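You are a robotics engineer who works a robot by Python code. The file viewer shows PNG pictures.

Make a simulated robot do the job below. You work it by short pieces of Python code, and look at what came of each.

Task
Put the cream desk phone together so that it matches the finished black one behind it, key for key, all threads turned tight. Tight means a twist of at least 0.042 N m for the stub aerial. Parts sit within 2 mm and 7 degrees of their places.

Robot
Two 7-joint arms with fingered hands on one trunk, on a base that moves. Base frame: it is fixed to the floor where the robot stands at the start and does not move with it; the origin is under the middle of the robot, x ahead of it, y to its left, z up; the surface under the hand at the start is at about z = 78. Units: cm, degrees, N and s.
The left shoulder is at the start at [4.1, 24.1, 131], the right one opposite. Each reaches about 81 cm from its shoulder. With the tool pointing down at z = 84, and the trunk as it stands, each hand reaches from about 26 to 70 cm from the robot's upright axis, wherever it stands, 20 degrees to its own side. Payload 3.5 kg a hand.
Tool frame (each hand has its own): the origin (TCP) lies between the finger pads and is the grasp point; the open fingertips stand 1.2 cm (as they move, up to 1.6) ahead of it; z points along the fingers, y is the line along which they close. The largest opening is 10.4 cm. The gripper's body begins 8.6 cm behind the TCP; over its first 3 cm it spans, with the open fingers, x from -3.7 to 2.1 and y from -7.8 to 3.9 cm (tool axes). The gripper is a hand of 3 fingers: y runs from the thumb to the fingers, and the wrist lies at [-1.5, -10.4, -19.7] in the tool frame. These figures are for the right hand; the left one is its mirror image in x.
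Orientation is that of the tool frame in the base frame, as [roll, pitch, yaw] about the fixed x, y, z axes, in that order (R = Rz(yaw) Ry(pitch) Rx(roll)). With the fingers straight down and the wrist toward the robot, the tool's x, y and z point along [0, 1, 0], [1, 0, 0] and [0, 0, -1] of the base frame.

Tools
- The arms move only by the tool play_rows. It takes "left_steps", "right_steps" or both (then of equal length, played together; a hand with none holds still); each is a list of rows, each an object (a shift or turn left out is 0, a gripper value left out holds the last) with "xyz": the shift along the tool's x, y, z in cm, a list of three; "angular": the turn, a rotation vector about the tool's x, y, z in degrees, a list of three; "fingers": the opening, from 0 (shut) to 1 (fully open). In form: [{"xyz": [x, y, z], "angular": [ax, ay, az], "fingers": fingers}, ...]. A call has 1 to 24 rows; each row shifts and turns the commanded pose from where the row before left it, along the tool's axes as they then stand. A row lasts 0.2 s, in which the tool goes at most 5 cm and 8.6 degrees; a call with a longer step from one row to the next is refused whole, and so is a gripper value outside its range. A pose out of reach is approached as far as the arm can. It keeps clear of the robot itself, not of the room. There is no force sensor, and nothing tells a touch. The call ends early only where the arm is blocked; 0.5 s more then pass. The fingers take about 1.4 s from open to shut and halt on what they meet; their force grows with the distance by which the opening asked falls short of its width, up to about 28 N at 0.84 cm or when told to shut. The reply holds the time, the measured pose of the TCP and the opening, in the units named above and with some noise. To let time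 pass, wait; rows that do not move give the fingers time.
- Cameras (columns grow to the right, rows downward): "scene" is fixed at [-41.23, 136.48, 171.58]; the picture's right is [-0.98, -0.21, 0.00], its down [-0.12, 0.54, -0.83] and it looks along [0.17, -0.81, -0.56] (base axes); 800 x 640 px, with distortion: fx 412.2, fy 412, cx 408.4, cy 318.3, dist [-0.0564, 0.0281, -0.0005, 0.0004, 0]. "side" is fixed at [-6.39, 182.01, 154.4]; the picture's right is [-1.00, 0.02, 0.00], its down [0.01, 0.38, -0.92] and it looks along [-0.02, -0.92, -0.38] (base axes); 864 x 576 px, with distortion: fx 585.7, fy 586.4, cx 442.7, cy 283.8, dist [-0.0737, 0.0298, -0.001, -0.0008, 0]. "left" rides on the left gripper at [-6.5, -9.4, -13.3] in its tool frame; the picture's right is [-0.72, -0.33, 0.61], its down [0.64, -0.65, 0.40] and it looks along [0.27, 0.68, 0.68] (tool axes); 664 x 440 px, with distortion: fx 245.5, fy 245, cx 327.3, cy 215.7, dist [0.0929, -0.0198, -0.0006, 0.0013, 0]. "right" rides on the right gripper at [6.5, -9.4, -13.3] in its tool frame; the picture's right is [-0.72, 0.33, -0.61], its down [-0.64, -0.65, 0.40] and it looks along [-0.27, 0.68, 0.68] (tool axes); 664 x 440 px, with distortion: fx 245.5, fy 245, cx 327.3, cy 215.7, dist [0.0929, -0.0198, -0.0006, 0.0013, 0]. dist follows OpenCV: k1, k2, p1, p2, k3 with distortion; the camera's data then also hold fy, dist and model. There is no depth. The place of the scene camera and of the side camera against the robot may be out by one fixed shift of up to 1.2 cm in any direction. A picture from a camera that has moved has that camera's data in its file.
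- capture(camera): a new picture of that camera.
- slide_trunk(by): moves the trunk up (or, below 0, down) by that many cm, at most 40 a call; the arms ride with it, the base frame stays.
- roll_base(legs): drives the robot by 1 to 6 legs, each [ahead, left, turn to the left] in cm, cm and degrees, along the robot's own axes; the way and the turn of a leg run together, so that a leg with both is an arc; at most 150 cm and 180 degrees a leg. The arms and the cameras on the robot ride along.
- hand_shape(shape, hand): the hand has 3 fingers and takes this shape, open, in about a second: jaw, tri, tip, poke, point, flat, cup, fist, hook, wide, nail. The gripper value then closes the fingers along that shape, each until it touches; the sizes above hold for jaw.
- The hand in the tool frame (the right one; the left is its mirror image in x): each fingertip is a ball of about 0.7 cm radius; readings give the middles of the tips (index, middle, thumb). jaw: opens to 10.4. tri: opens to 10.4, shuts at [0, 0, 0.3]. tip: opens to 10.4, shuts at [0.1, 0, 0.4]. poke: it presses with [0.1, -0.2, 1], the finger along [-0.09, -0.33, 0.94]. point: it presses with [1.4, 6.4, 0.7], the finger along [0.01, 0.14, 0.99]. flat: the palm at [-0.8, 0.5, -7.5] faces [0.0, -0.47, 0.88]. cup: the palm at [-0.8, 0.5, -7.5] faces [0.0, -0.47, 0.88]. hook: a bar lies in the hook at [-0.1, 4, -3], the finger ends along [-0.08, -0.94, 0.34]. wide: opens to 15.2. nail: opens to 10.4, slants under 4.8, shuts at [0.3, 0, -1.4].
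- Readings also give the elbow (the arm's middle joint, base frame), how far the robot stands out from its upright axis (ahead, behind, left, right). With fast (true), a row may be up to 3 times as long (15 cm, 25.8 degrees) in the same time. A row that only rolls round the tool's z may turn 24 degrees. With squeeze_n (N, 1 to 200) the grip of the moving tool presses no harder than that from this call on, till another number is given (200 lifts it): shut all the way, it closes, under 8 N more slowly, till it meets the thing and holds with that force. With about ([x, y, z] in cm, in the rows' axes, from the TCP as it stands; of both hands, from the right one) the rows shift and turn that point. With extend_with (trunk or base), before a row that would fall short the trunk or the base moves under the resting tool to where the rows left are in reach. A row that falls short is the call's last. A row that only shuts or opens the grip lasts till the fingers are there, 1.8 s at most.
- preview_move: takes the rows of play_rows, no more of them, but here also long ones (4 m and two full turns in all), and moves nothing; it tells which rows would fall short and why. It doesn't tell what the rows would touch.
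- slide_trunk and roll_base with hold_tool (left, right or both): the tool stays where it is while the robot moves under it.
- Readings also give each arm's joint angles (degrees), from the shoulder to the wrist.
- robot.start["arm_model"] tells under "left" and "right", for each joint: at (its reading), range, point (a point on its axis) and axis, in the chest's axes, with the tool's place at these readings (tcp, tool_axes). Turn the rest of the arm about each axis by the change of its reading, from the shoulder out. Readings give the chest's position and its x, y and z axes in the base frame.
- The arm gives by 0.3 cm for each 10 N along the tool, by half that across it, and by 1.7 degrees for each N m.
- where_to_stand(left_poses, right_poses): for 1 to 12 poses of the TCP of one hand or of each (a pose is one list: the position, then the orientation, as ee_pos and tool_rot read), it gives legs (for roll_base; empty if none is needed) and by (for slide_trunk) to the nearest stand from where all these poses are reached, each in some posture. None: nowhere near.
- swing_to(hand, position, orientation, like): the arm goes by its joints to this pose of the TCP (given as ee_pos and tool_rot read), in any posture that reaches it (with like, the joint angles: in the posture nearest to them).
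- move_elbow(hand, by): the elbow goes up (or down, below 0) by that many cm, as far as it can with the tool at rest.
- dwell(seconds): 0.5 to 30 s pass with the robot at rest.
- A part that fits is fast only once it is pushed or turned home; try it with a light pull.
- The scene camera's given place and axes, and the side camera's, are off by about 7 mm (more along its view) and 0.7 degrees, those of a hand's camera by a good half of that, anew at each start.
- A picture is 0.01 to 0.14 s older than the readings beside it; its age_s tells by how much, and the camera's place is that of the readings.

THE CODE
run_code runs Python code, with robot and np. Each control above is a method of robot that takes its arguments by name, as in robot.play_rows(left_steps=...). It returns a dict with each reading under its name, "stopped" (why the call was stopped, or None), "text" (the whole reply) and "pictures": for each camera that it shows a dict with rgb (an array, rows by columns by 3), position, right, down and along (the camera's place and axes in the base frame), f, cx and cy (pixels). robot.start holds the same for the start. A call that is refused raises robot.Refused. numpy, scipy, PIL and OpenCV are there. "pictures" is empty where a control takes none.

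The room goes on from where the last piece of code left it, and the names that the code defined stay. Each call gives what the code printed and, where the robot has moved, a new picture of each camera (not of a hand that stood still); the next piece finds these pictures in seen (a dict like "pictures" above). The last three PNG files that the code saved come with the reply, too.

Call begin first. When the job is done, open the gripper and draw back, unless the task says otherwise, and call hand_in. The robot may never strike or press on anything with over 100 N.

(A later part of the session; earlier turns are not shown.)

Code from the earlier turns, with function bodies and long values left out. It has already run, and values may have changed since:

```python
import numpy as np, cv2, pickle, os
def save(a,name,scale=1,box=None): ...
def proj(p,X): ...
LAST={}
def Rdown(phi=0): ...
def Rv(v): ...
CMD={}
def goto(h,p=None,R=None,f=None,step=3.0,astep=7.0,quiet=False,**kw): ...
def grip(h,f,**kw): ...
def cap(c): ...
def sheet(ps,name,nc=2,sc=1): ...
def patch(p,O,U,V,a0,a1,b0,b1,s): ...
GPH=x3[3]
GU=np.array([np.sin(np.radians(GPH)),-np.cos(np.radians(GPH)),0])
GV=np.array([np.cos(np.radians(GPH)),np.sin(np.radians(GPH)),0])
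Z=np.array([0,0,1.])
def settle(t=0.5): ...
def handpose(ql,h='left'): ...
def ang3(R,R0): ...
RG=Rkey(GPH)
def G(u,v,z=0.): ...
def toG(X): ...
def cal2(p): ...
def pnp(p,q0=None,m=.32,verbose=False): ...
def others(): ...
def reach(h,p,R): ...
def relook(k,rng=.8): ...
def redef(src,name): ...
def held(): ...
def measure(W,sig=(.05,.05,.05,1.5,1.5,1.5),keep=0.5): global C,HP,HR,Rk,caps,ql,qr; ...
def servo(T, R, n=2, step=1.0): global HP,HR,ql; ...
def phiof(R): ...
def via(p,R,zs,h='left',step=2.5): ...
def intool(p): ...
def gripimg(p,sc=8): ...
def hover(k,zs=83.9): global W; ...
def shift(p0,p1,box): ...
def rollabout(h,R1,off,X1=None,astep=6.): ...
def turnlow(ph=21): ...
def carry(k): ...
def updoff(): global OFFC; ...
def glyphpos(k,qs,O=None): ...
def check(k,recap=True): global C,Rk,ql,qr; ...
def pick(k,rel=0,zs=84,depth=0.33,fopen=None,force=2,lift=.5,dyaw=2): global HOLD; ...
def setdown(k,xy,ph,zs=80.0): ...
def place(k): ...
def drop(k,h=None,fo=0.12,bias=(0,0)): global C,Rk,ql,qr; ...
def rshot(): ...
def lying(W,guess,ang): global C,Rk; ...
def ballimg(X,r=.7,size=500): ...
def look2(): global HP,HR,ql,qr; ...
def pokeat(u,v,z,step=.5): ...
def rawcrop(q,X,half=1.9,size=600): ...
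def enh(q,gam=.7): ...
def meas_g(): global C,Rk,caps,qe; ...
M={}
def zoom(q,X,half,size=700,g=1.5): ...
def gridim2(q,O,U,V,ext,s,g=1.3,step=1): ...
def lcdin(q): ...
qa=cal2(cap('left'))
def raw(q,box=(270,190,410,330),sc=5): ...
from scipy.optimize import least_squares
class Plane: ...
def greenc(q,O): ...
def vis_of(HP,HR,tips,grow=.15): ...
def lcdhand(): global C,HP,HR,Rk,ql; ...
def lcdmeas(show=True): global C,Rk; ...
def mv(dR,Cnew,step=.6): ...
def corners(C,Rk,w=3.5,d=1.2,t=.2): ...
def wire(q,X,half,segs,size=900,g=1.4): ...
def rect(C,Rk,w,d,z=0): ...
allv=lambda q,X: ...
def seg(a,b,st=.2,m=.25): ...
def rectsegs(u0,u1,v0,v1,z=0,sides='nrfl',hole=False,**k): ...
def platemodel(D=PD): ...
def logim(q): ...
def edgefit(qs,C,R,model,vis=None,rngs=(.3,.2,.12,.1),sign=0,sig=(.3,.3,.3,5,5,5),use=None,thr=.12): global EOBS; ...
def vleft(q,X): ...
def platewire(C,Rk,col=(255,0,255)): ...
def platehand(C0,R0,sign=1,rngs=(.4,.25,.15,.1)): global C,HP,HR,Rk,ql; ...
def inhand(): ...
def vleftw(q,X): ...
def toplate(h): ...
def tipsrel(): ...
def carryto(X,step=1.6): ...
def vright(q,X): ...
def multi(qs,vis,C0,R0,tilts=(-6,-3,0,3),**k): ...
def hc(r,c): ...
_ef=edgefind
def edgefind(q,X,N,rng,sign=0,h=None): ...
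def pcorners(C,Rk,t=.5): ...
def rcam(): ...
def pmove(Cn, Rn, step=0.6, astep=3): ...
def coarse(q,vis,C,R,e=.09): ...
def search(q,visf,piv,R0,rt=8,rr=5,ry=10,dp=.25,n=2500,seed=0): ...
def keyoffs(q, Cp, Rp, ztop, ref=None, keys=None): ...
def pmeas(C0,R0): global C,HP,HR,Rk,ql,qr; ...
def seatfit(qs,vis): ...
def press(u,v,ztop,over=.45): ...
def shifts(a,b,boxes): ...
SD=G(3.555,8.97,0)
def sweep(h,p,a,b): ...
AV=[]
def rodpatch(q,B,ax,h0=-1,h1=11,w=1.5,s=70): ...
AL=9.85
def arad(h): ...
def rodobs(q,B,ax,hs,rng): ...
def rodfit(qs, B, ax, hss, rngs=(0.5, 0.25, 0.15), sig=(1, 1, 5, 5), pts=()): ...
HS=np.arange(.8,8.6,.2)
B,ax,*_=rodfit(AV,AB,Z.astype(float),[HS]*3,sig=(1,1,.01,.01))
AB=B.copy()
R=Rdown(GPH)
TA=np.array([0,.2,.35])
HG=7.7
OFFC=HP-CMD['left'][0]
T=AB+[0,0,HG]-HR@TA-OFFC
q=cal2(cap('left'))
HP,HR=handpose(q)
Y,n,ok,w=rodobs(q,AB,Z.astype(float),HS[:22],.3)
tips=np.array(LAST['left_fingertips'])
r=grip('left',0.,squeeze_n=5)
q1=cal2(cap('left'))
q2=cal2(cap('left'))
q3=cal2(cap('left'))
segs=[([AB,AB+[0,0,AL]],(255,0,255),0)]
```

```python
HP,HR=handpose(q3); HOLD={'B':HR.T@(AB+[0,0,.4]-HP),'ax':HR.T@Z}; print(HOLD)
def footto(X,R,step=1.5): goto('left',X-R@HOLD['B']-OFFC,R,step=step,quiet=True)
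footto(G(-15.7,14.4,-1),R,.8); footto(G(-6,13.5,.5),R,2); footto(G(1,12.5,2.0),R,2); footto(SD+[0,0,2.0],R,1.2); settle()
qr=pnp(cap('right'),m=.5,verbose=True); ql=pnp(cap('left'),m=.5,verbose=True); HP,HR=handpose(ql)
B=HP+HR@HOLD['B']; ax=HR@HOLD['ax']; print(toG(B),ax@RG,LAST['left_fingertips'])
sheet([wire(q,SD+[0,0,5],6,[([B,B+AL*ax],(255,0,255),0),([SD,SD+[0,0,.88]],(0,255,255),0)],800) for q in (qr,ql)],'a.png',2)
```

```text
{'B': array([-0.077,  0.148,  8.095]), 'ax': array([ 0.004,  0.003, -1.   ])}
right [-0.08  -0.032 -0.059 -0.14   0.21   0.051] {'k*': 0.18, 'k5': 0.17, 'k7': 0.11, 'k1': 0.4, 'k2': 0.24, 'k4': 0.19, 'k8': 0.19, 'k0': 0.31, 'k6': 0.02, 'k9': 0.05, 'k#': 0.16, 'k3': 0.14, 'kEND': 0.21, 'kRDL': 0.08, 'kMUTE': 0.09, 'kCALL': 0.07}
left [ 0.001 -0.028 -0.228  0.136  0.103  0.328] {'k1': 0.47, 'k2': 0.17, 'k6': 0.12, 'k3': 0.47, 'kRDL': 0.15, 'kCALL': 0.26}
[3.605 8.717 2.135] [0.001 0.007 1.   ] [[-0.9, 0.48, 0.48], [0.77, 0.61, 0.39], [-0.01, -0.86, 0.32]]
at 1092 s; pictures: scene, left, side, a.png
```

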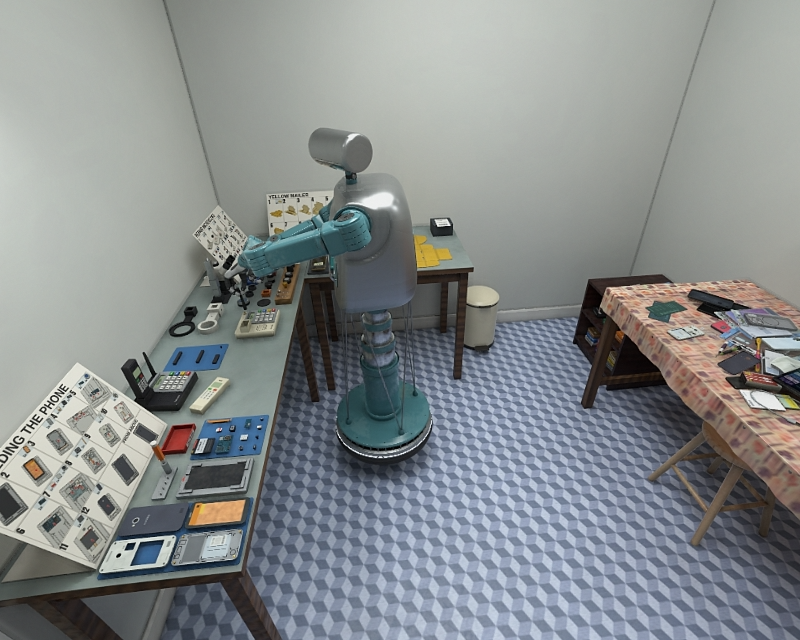

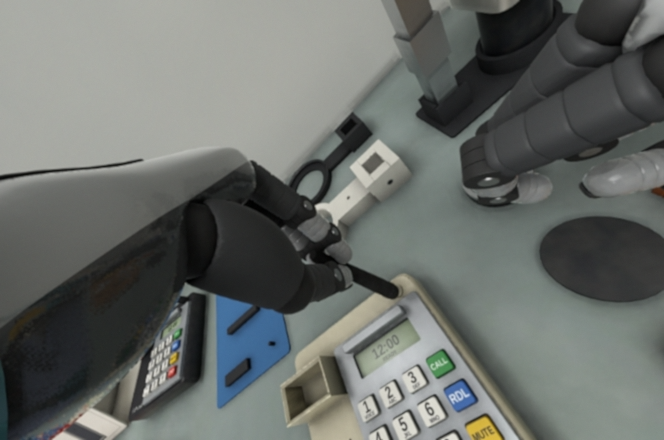

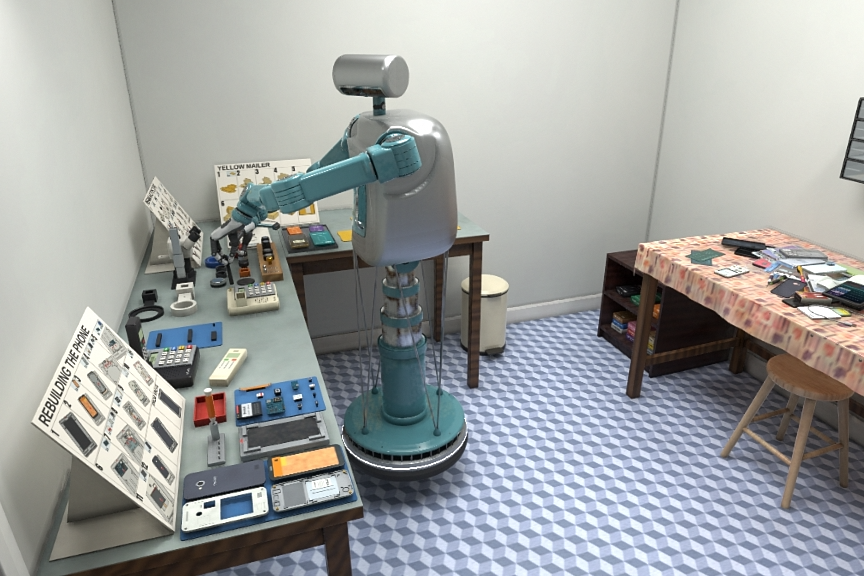

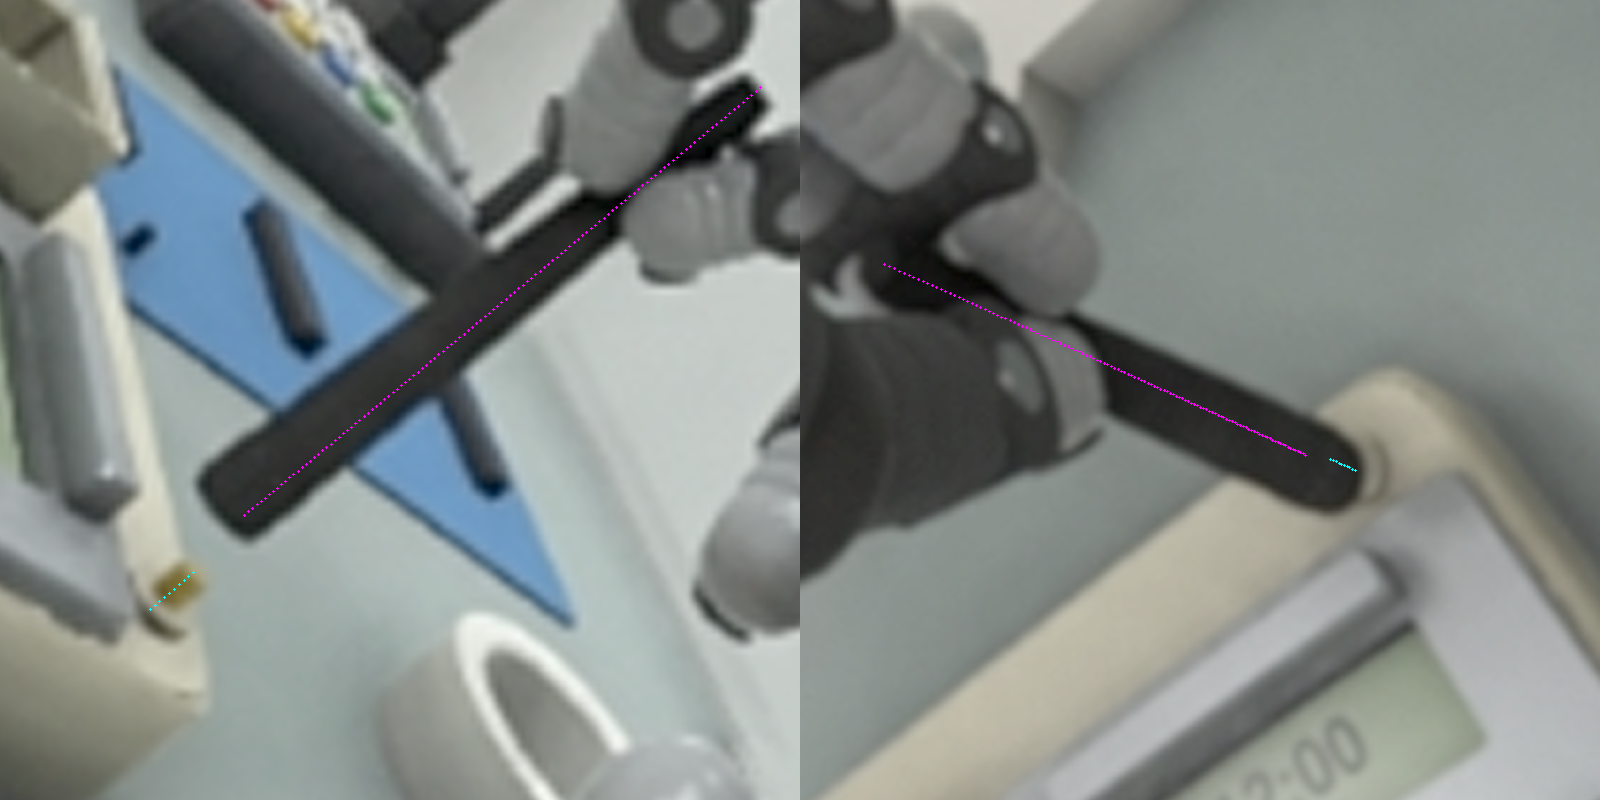

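```python
HSR=np.arange(.3,6.4,.15); HSL=np.arange(.3,4.2,.12)
def footh(q,B,ax):
    # height correction from the top end's outline in the right view
    X=B+AL*ax; d=X-q['position']; n=np.cross(d,ax); n/=np.linalg.norm(n)
    o,s=_ef(q,X+np.linspace(-.15,.15,5)[:,None]*n,np.tile(ax,(5,1)),.5,-1); e=abs(d@ax)/np.linalg.norm(np.cross(d,ax))
    top=np.median(o)-.3*e
    d=B-q['position']; o,s=_ef(q,B+np.linspace(-.1,.1,5)[:,None]*n,np.tile(-ax,(5,1)),.7,-1); e=abs(d@ax)/np.linalg.norm(np.cross(d,ax))
    return top,-(np.median(o)-.6*e)
def ameas(new=True,B0=None,ax0=None,show=True):
    global qr,ql,HP,HR,B,ax
    if new: settle(); qr=pnp(cap('right'),m=.5); ql=pnp(cap('left'),m=.5)
    HP,HR=handpose(ql)
    B=HP+HR@HOLD['B'] if B0 is None else B0; ax=HR@HOLD['ax'] if ax0 is None else ax0
    B,ax,n,e,w=rodfit([qr,ql],B,ax,[HSR,HSL],rngs=(.45,.3,.2,.15))
    t,f=footh(qr,B,ax); B=B+f*ax
    print('foot',((B-SD)@RG).round(3),'lean',np.degrees(ax@RG)[:2].round(2),n,e,'ends',round(t,2),round(f,2),'grip',(HR.T@(B+ax*((HP+HR[:,2]*.35-B)@ax)-HP)).round(2),LAST['left_fingertips'],'t',LAST['t'])
    if show: sheet([wire(q,SD+[0,0,5],6,[([B,B+AL*ax],(255,0,255),0),([SD,SD+[0,0,.88]],(0,255,255),0)],800) for q in (qr,ql)],'a.png',2)
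ameas(False); ameas(False,B,ax)
```

```text
foot [ 0.235 -0.717  2.126] lean [-1.66  3.65] [38, 33] 0.003 ends -0.01 -0.01 grip [-0.    0.15  0.35] [[-0.9, 0.48, 0.48], [0.77, 0.61, 0.39], [-0.01, -0.86, 0.32]] t 1092.4
foot [ 0.237 -0.719  2.125] lean [-1.69  3.69] [38, 33] 0.003 ends -0.0 -0.0 grip [0.   0.15 0.36] [[-0.9, 0.48, 0.48], [0.77, 0.61, 0.39], [-0.01, -0.86, 0.32]] t 1092.4
at 1092 s; pictures: a.png
```

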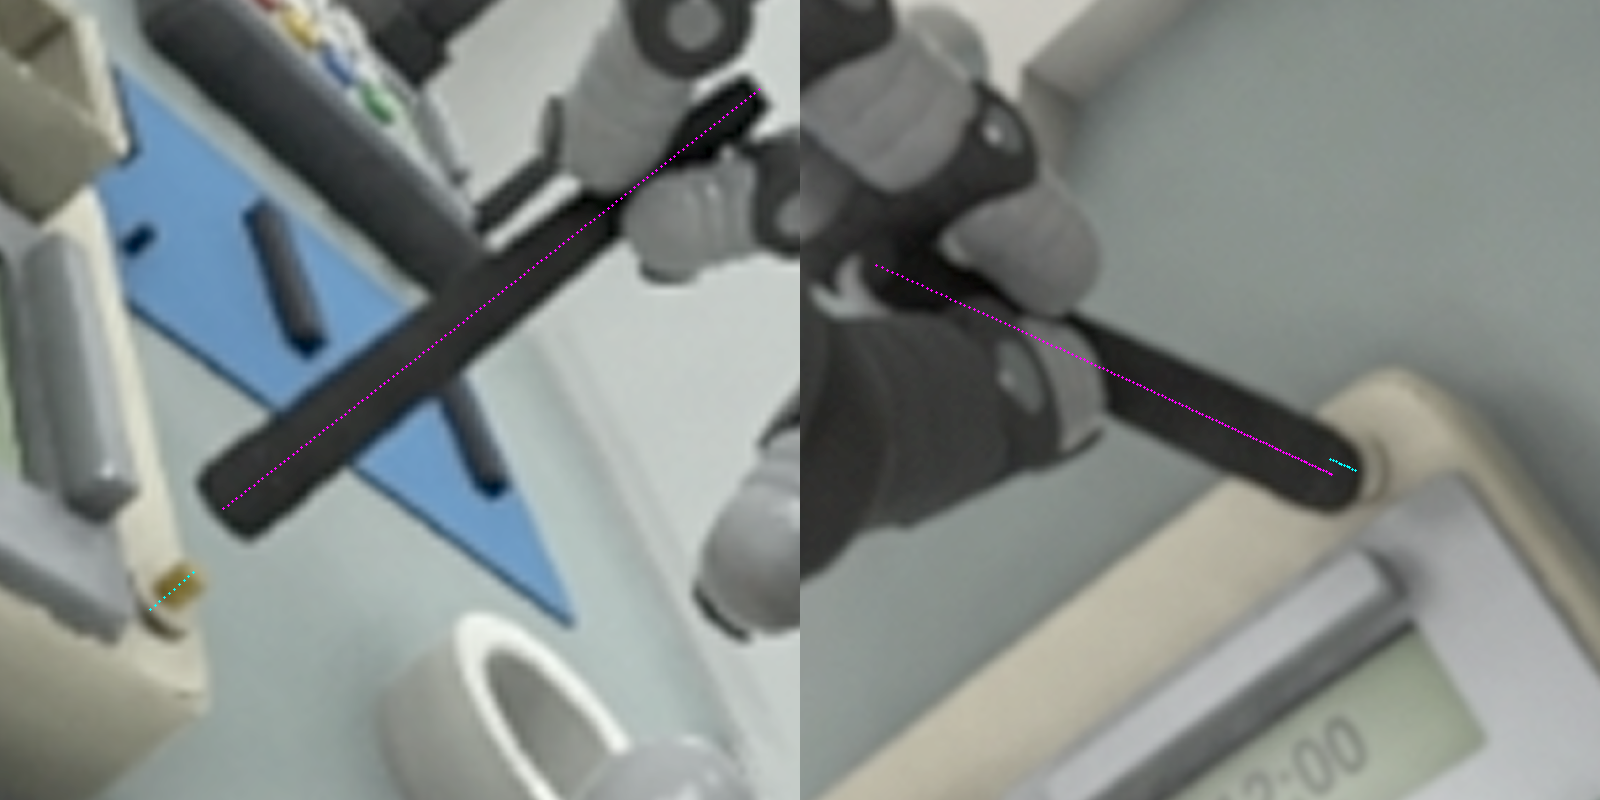

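```python
def sethold(): HOLD['B']=HR.T@(B-HP); HOLD['ax']=HR.T@ax
def amove(X,dyaw=0,level=1.,step=1.,astep=6):
    P0,R0=CMD['left']; dR=Rv(dyaw*Z)@Rv(level*np.degrees(np.cross(ax,Z)))
    off=R0.T@(B-P0); rollabout('left',dR@R0,off,np.array(X),astep=astep)
sethold(); amove(SD+[0,0,1.6],-50); ameas()
```

```text
left at [57.05  9.93 90.68] err [-0.002 -0.296  0.135] gap 0.01 t 1094.9
foot [0.351 0.279 1.576] lean [ 0.02 -0.31] [40, 33] 0.003 ends 0.05 0.04 grip [-0.02  0.15  0.35] [[-0.9, 0.48, 0.48], [0.77, 0.61, 0.39], [-0.01, -0.86, 0.32]] t 1095.4
at 1095 s; pictures: scene, left, side, a.png
```

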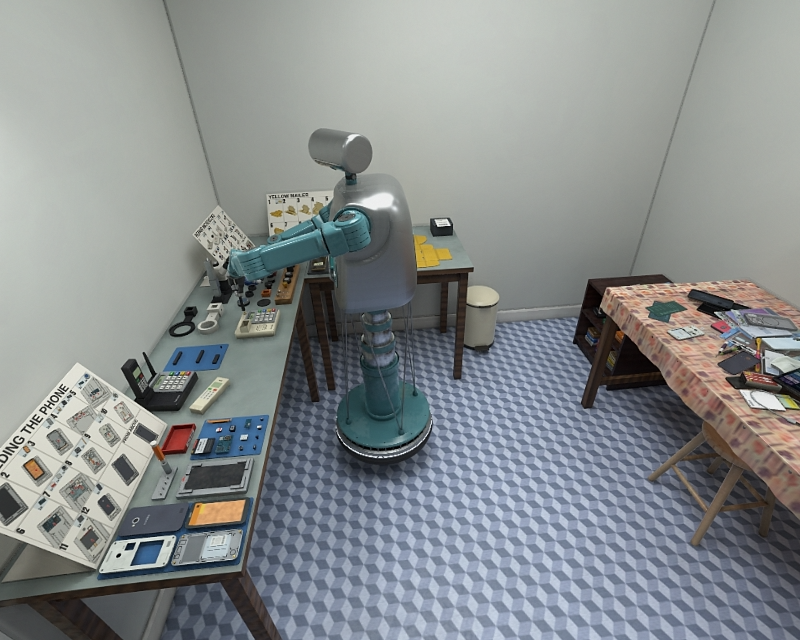

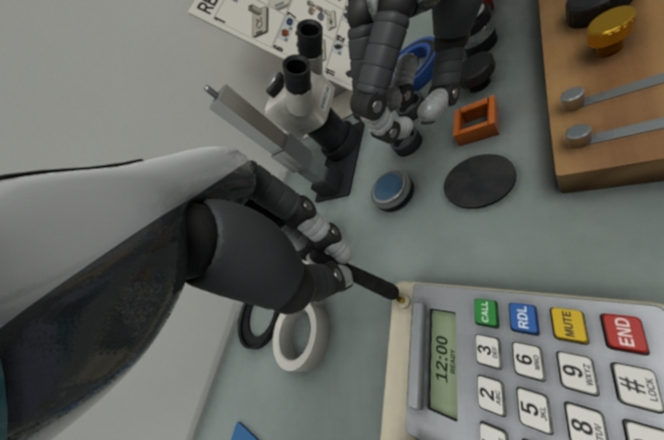

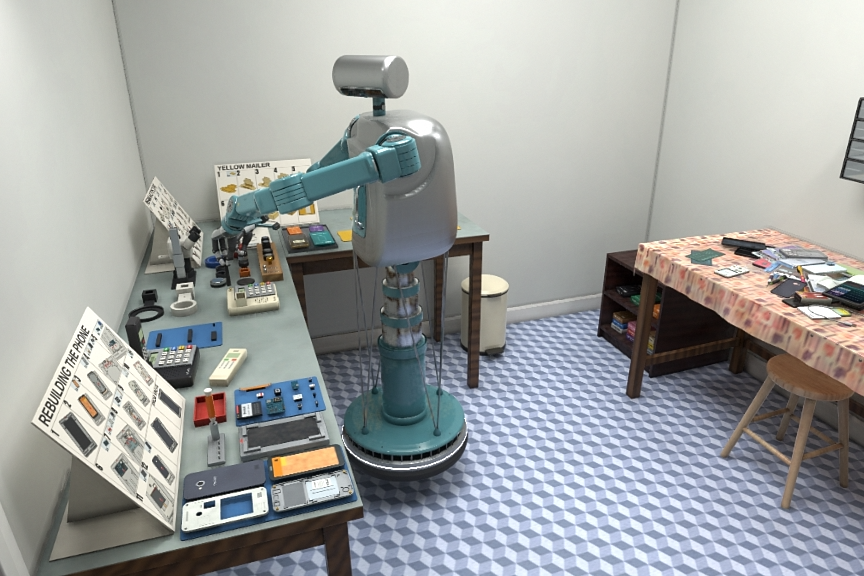

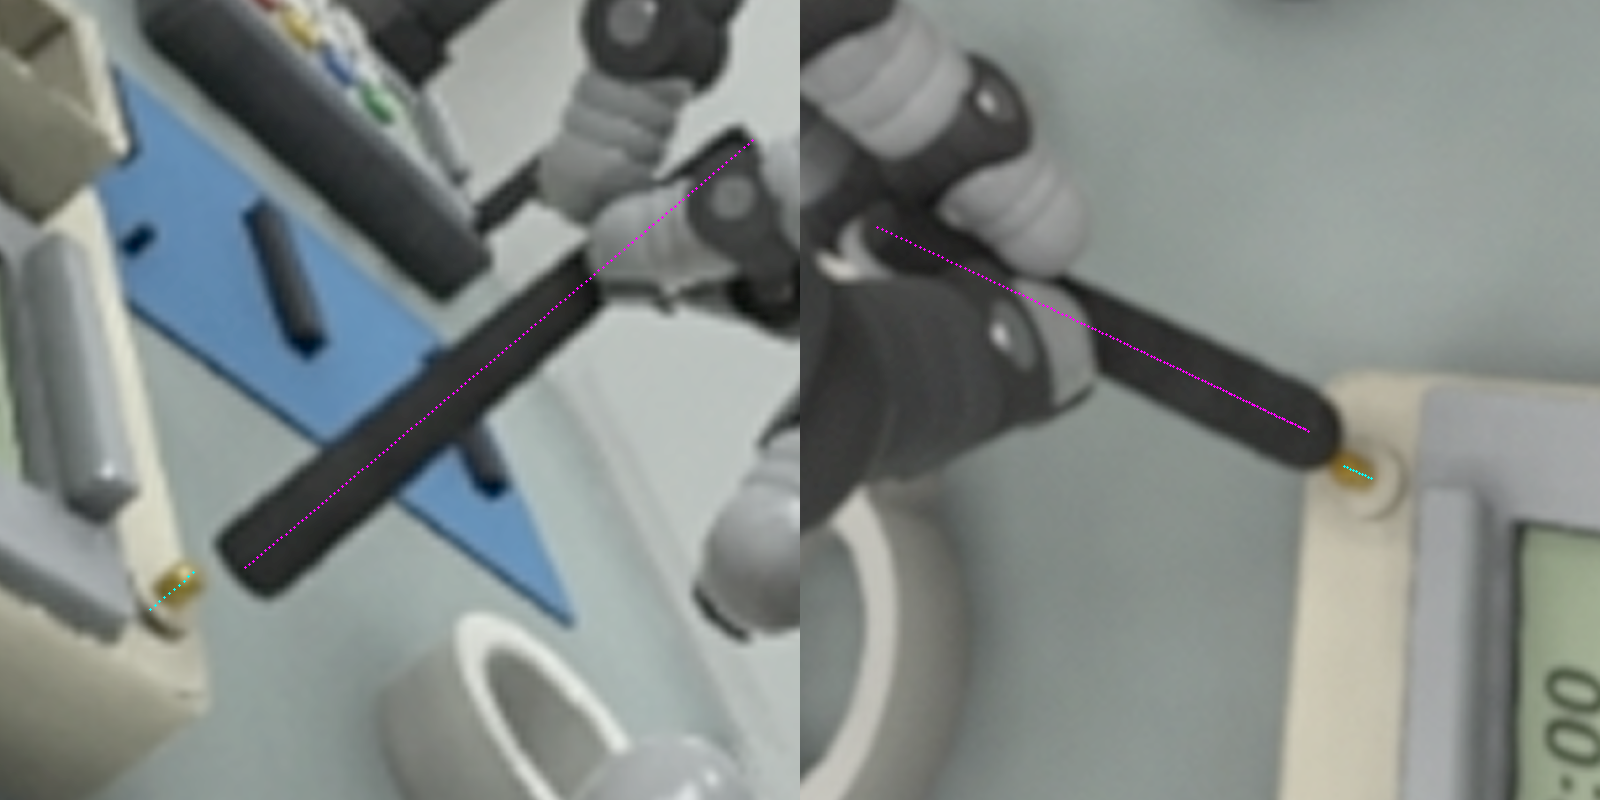

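```python
def studobs(q,X):
    d=X-q['position']; n=np.cross(d,Z); n/=np.linalg.norm(n)
    im=patch(q,X,n,Z,-.7,.7,-.15,.15,100)[0].astype(np.float32); y=np.clip(1-im[...,2]/(im[...,0]+5)-.25,0,None).mean(0)
    return n,((y*(np.arange(140)+.5)).sum()/y.sum())/100-.7
ob=[studobs(q,SD+[0,0,.55]) for q in (qr,ql)]; print(ob)
dS=np.linalg.lstsq(np.array([o[0][:2] for o in ob]),np.array([o[1] for o in ob]),rcond=None)[0]; print(np.r_[dS,0]@RG)
SD=SD+np.r_[dS,0]
def amove(X,dyaw=0,level=1.,astep=6):
    P0,R0=CMD['left']; dR=Rv(dyaw*Z)@Rv(level*np.degrees(np.cross(ax,Z))); off=HR.T@(B-HP)
    rollabout('left',dR@R0,off,np.array(X)-(B-(P0+R0@off)),astep=astep)
sethold(); amove(SD+[0,0,1.2]); ameas()
```

```text
[(array([ 0.948, -0.318,  0.   ]), np.float64(0.012792572701873173)), (array([ 0.045, -0.999,  0.   ]), np.float64(-0.004165495254833118))]
[0.    0.016 0.   ]
left at [56.55 10.19 90.27] err [-0.184 -0.305  0.101] gap 0.01 t 1095.9
foot [-0.095 -0.099  1.137] lean [0.14 0.22] [37, 33] 0.004 ends -0.0 -0.03 grip [-0.02  0.15  0.35] [[-0.9, 0.48, 0.48], [0.77, 0.61, 0.39], [-0.01, -0.86, 0.32]] t 1096.4
at 1096 s; pictures: scene, left, side, a.png
```

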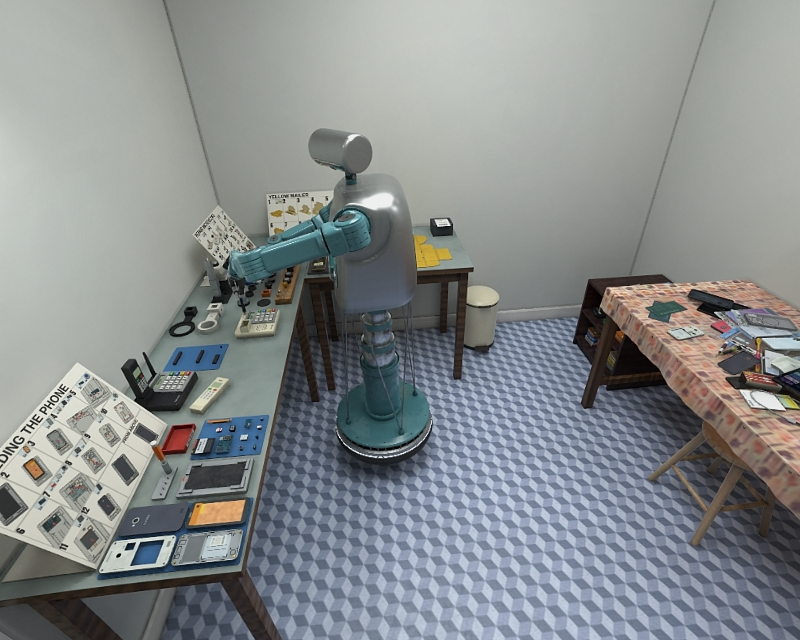

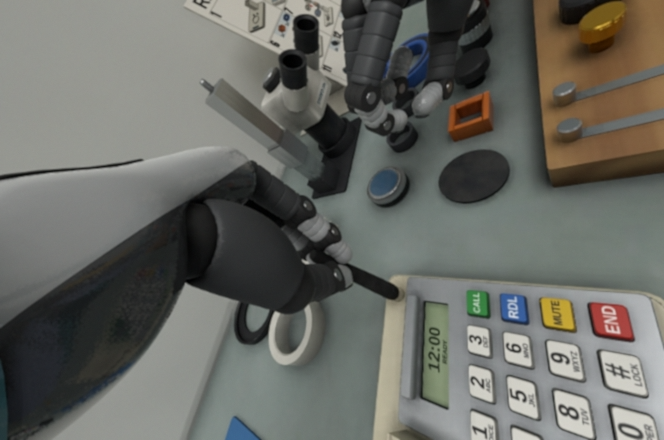

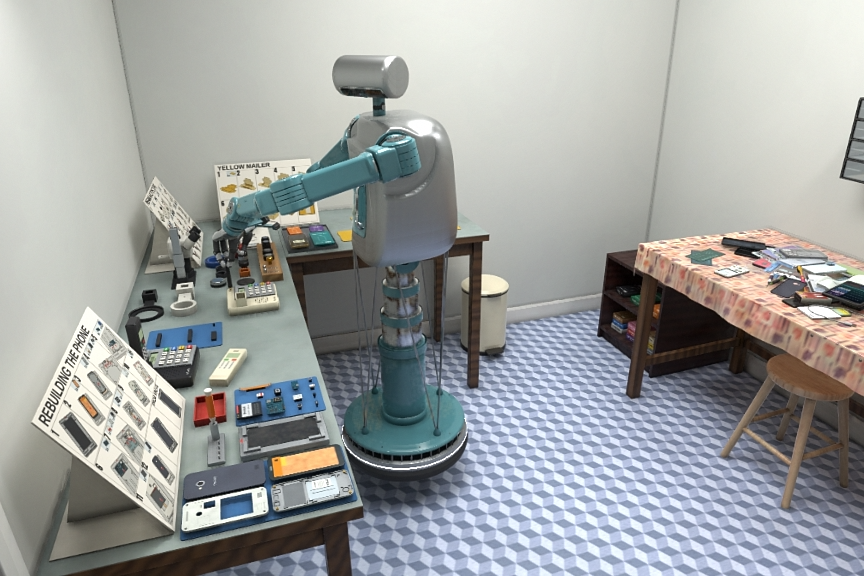

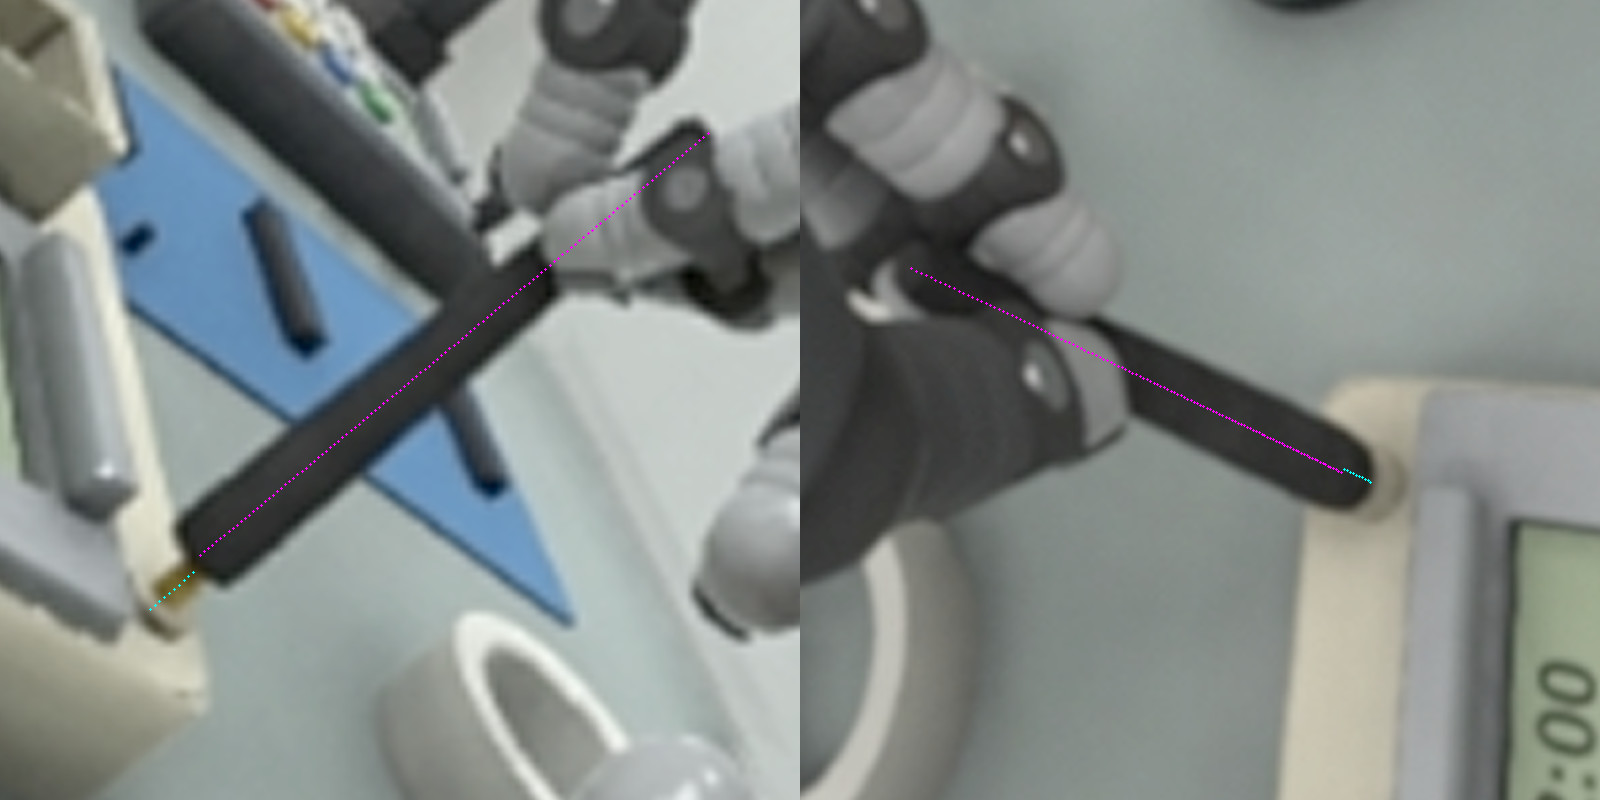

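```python
def nudge(du,dv,dz,step=.15): goto('left',CMD['left'][0]+du*GU+dv*GV+[0,0,dz],step=step,quiet=True)
for i in range(3):
    e=(B-SD)@RG
    if np.abs(e[:2]).max()<.035: break
    nudge(-.6*e[0],-.6*e[1],1.05-e[2]); ameas(show=False)
e=(B-SD)@RG
if np.abs(e[:2]).max()<.05:
    for i in range(2):
        nudge(0,0,-.2); ameas(); print('   hand z',toG(HP)[2].round(2),'cmd z',toG(CMD['left'][0])[2].round(2))
```

```text
foot [-0.068  0.002  1.047] lean [0.19 0.27] [41, 33] 0.003 ends -0.0 -0.02 grip [-0.01  0.16  0.35] [[-0.9, 0.48, 0.48], [0.77, 0.61, 0.39], [-0.01, -0.86, 0.32]] t 1097.3
foot [ 0.036 -0.01   1.04 ] lean [0.1  0.27] [41, 33] 0.003 ends -0.0 -0.02 grip [-0.01  0.16  0.35] [[-0.9, 0.48, 0.48], [0.77, 0.61, 0.39], [-0.01, -0.86, 0.32]] t 1098.2
foot [ 0.027 -0.005  1.03 ] lean [0.1  0.26] [41, 33] 0.003 ends -0.0 -0.03 grip [-0.01  0.16  0.35] [[-0.9, 0.48, 0.48], [0.77, 0.61, 0.39], [-0.01, -0.86, 0.32]] t 1099.0
foot [0.016 0.002 0.48 ] lean [0.18 0.22] [41, 33] 0.003 ends 0.02 -0.42 grip [-0.02  0.15  0.35] [[-0.9, 0.48, 0.48], [0.77, 0.61, 0.39], [-0.01, -0.86, 0.32]] t 1100.3
   hand z 8.98 cmd z 8.84
foot [-0.009  0.006  0.454] lean [-0.15  0.17] [41, 33] 0.003 ends 0.0 -0.26 grip [-0.01  0.15  0.35] [[-0.9, 0.48, 0.48], [0.77, 0.61, 0.39], [-0.01, -0.86, 0.32]] t 1101.7
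   hand z 8.79 cmd z 8.64
at 1102 s; pictures: scene, left, side, a.png
```

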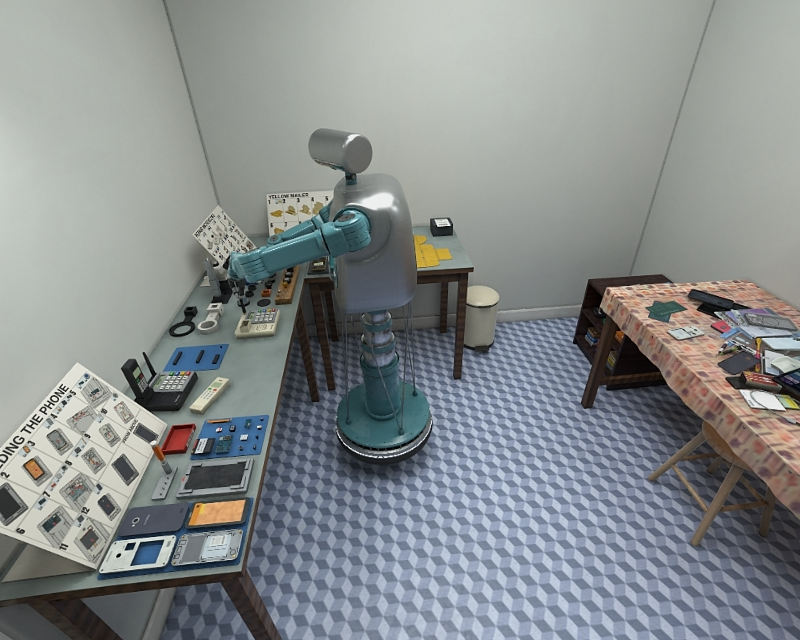

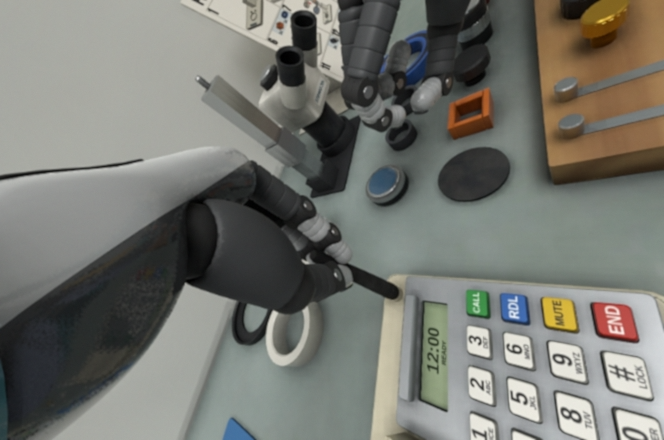

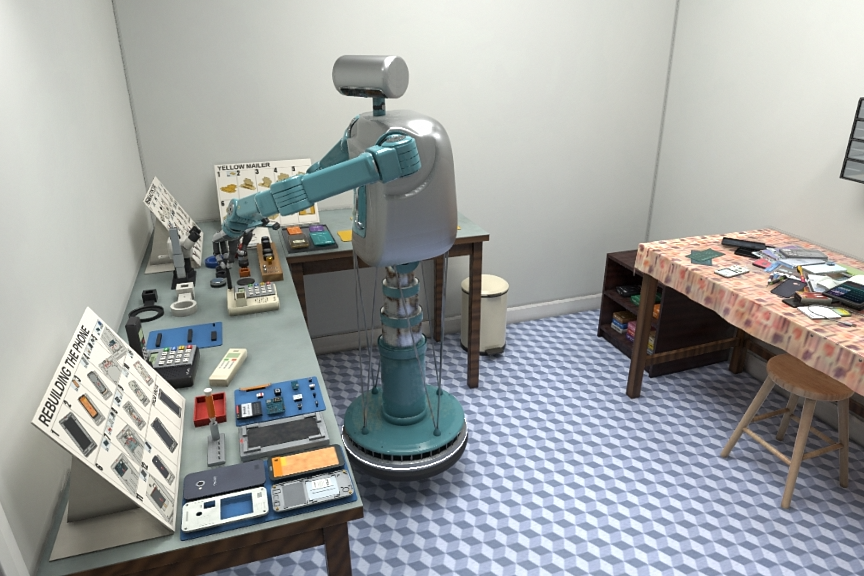

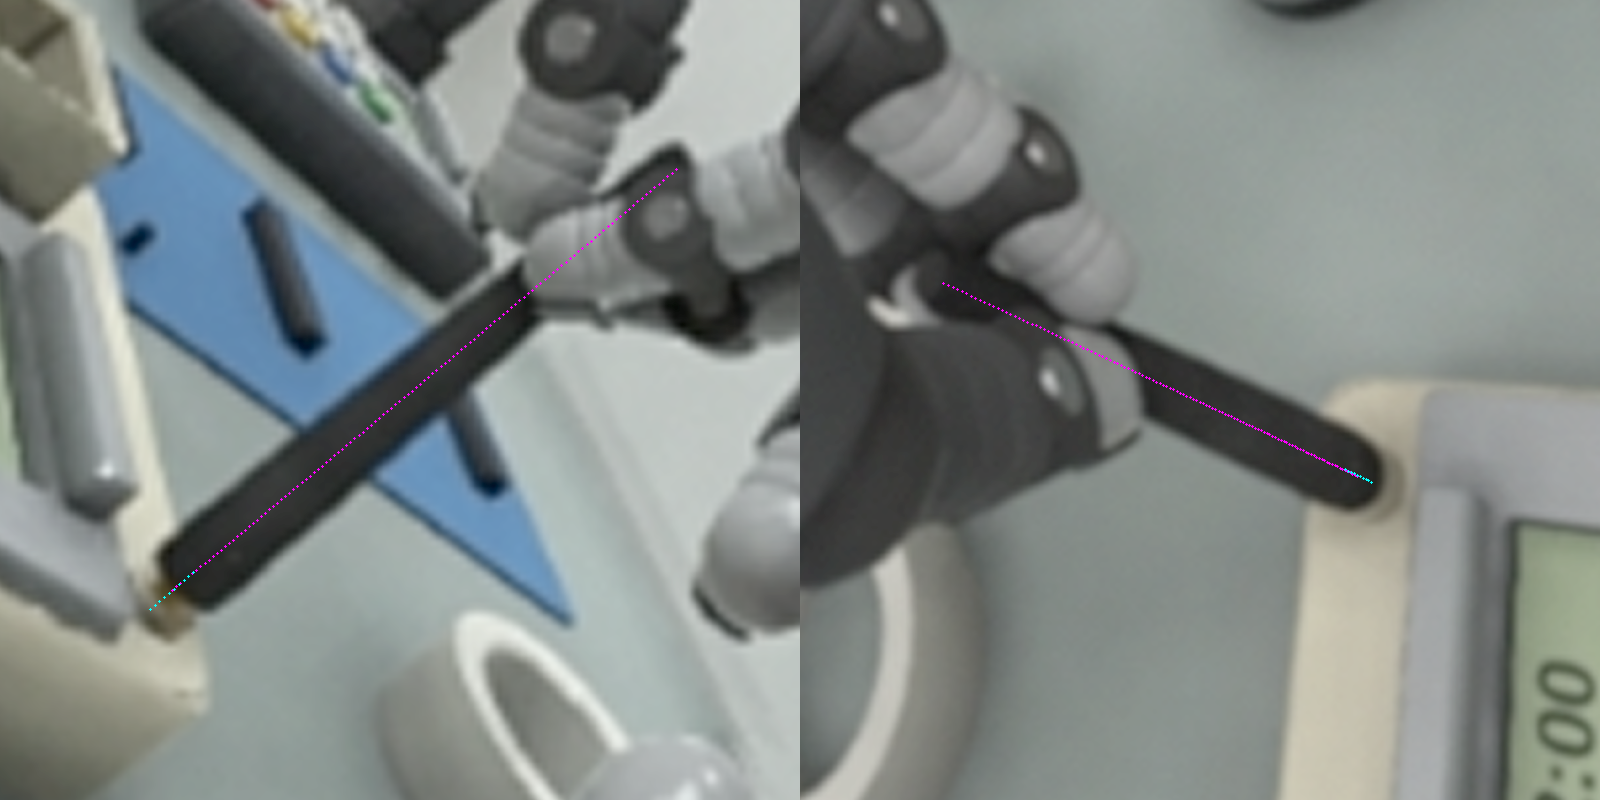

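```python
def footh(q,B,ax):
    X=B+AL*ax; d=X-q['position']; n=np.cross(d,ax); n/=np.linalg.norm(n)
    o,s=_ef(q,X+np.linspace(-.2,0,5)[:,None]*n,np.tile(ax,(5,1)),.5,-1); e=abs(d@ax)/np.linalg.norm(np.cross(d,ax))
    top=np.median(o)-.29*e
    d=B-q['position']; w=np.array([.36,.4,.44,.48]); o,s=_ef(q,B+w[:,None]*n-.12*ax,np.tile(-ax,(4,1)),.4,-1); e=abs(d@ax)/np.linalg.norm(np.cross(d,ax))
    return top,-np.median(o+.12-np.sqrt(.62**2-w**2)*e)
ameas(False,show=False)
def footim(): return gridim2(qr,SD,(lambda n:n/np.linalg.norm(n))(np.cross(SD-qr['position'],Z)),Z,(-1.3,1.3,-.6,1.8),200,g=1.4,step=.25)
ims=[footim()]
for i in range(2):
    nudge(0,0,-.15); ameas(show=False); print('   hand z',toG(HP)[2].round(2),'cmd z',toG(CMD['left'][0])[2].round(2)); ims.append(footim())
sheet(ims,'a.png',3)
```

```text
foot [-0.009  0.007  0.722] lean [-0.15  0.17] [41, 33] 0.003 ends 0.02 0.01 grip [-0.01  0.15  0.35] [[-0.9, 0.48, 0.48], [0.77, 0.61, 0.39], [-0.01, -0.86, 0.32]] t 1101.7
foot [-0.01   0.005  0.719] lean [-0.11  0.15] [41, 33] 0.003 ends 0.05 0.04 grip [-0.01  0.15  0.35] [[-0.9, 0.48, 0.48], [0.77, 0.61, 0.39], [-0.01, -0.86, 0.32]] t 1102.7
   hand z 8.76 cmd z 8.49
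foot [-0.008  0.005  0.716] lean [-0.12  0.16] [41, 33] 0.003 ends 0.06 0.06 grip [-0.01  0.14  0.35] [[-0.9, 0.48, 0.48], [0.77, 0.61, 0.39], [-0.01, -0.86, 0.32]] t 1103.5
   hand z 8.73 cmd z 8.34
at 1103 s; pictures: scene, side, a.png
```

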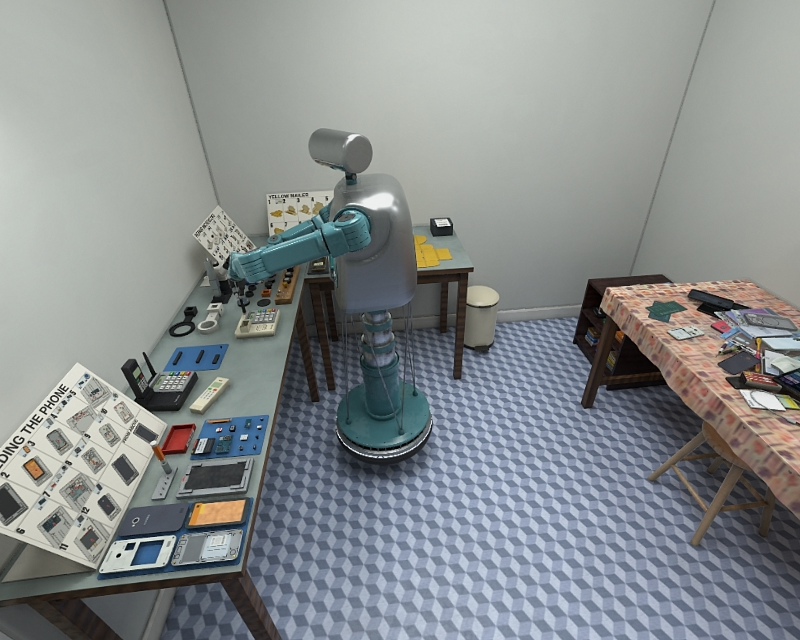

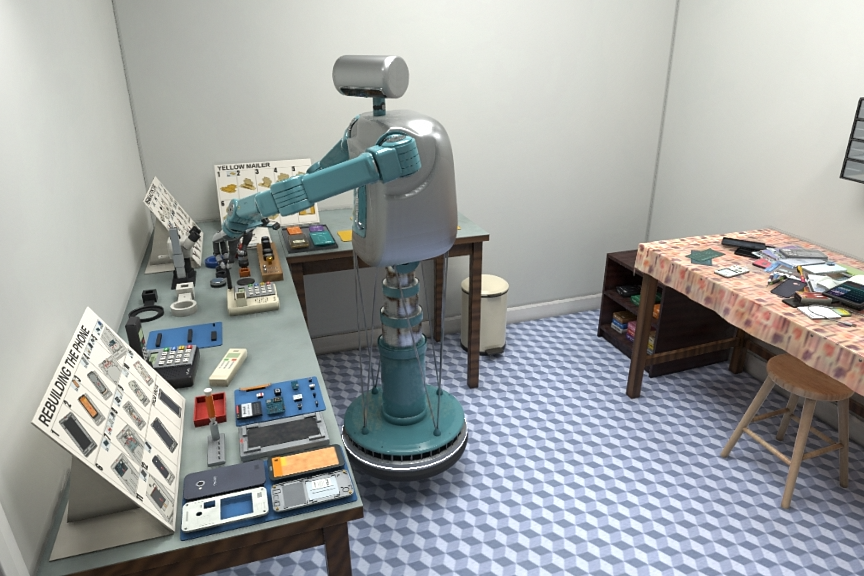

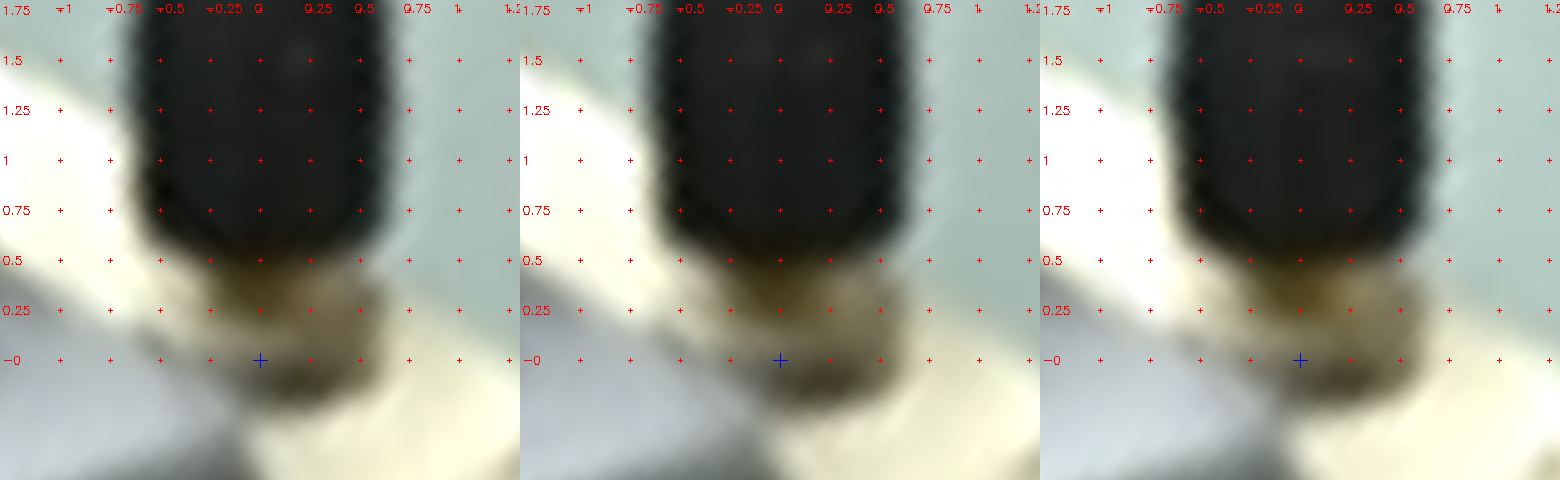

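```python
sethold(); nudge(0,0,.1)
GP=np.array([-.01,.15,.35])
def twist(d,dz=0,astep=7):
    P0,R0=CMD['left']; rollabout('left',Rv(d*Z)@R0,GP,P0+R0@GP+[0,0,dz],astep=astep)
print(phiof(CMD['left'][1]))
twist(-42,-.02); ameas(); print('   hand z',toG(HP)[2].round(2),'cmd z',toG(CMD['left'][0])[2].round(2)); save(footim(),'b.png')
```

```text
-32.01953491998592
left at [56.76 10.23 89.79] err [-0.158 -0.285  0.315] gap 0.01 t 1105.6
foot [-0.02   0.013  0.682] lean [-0.08  0.08] [41, 33] 0.003 ends -0.05 -0.07 grip [-0.02  0.13  0.34] [[-0.9, 0.48, 0.48], [0.87, 0.49, 0.34], [-0.01, -0.86, 0.32]] t 1106.1
   hand z 8.77 cmd z 8.42
at 1106 s; pictures: scene, left, side, a.png, b.png
```

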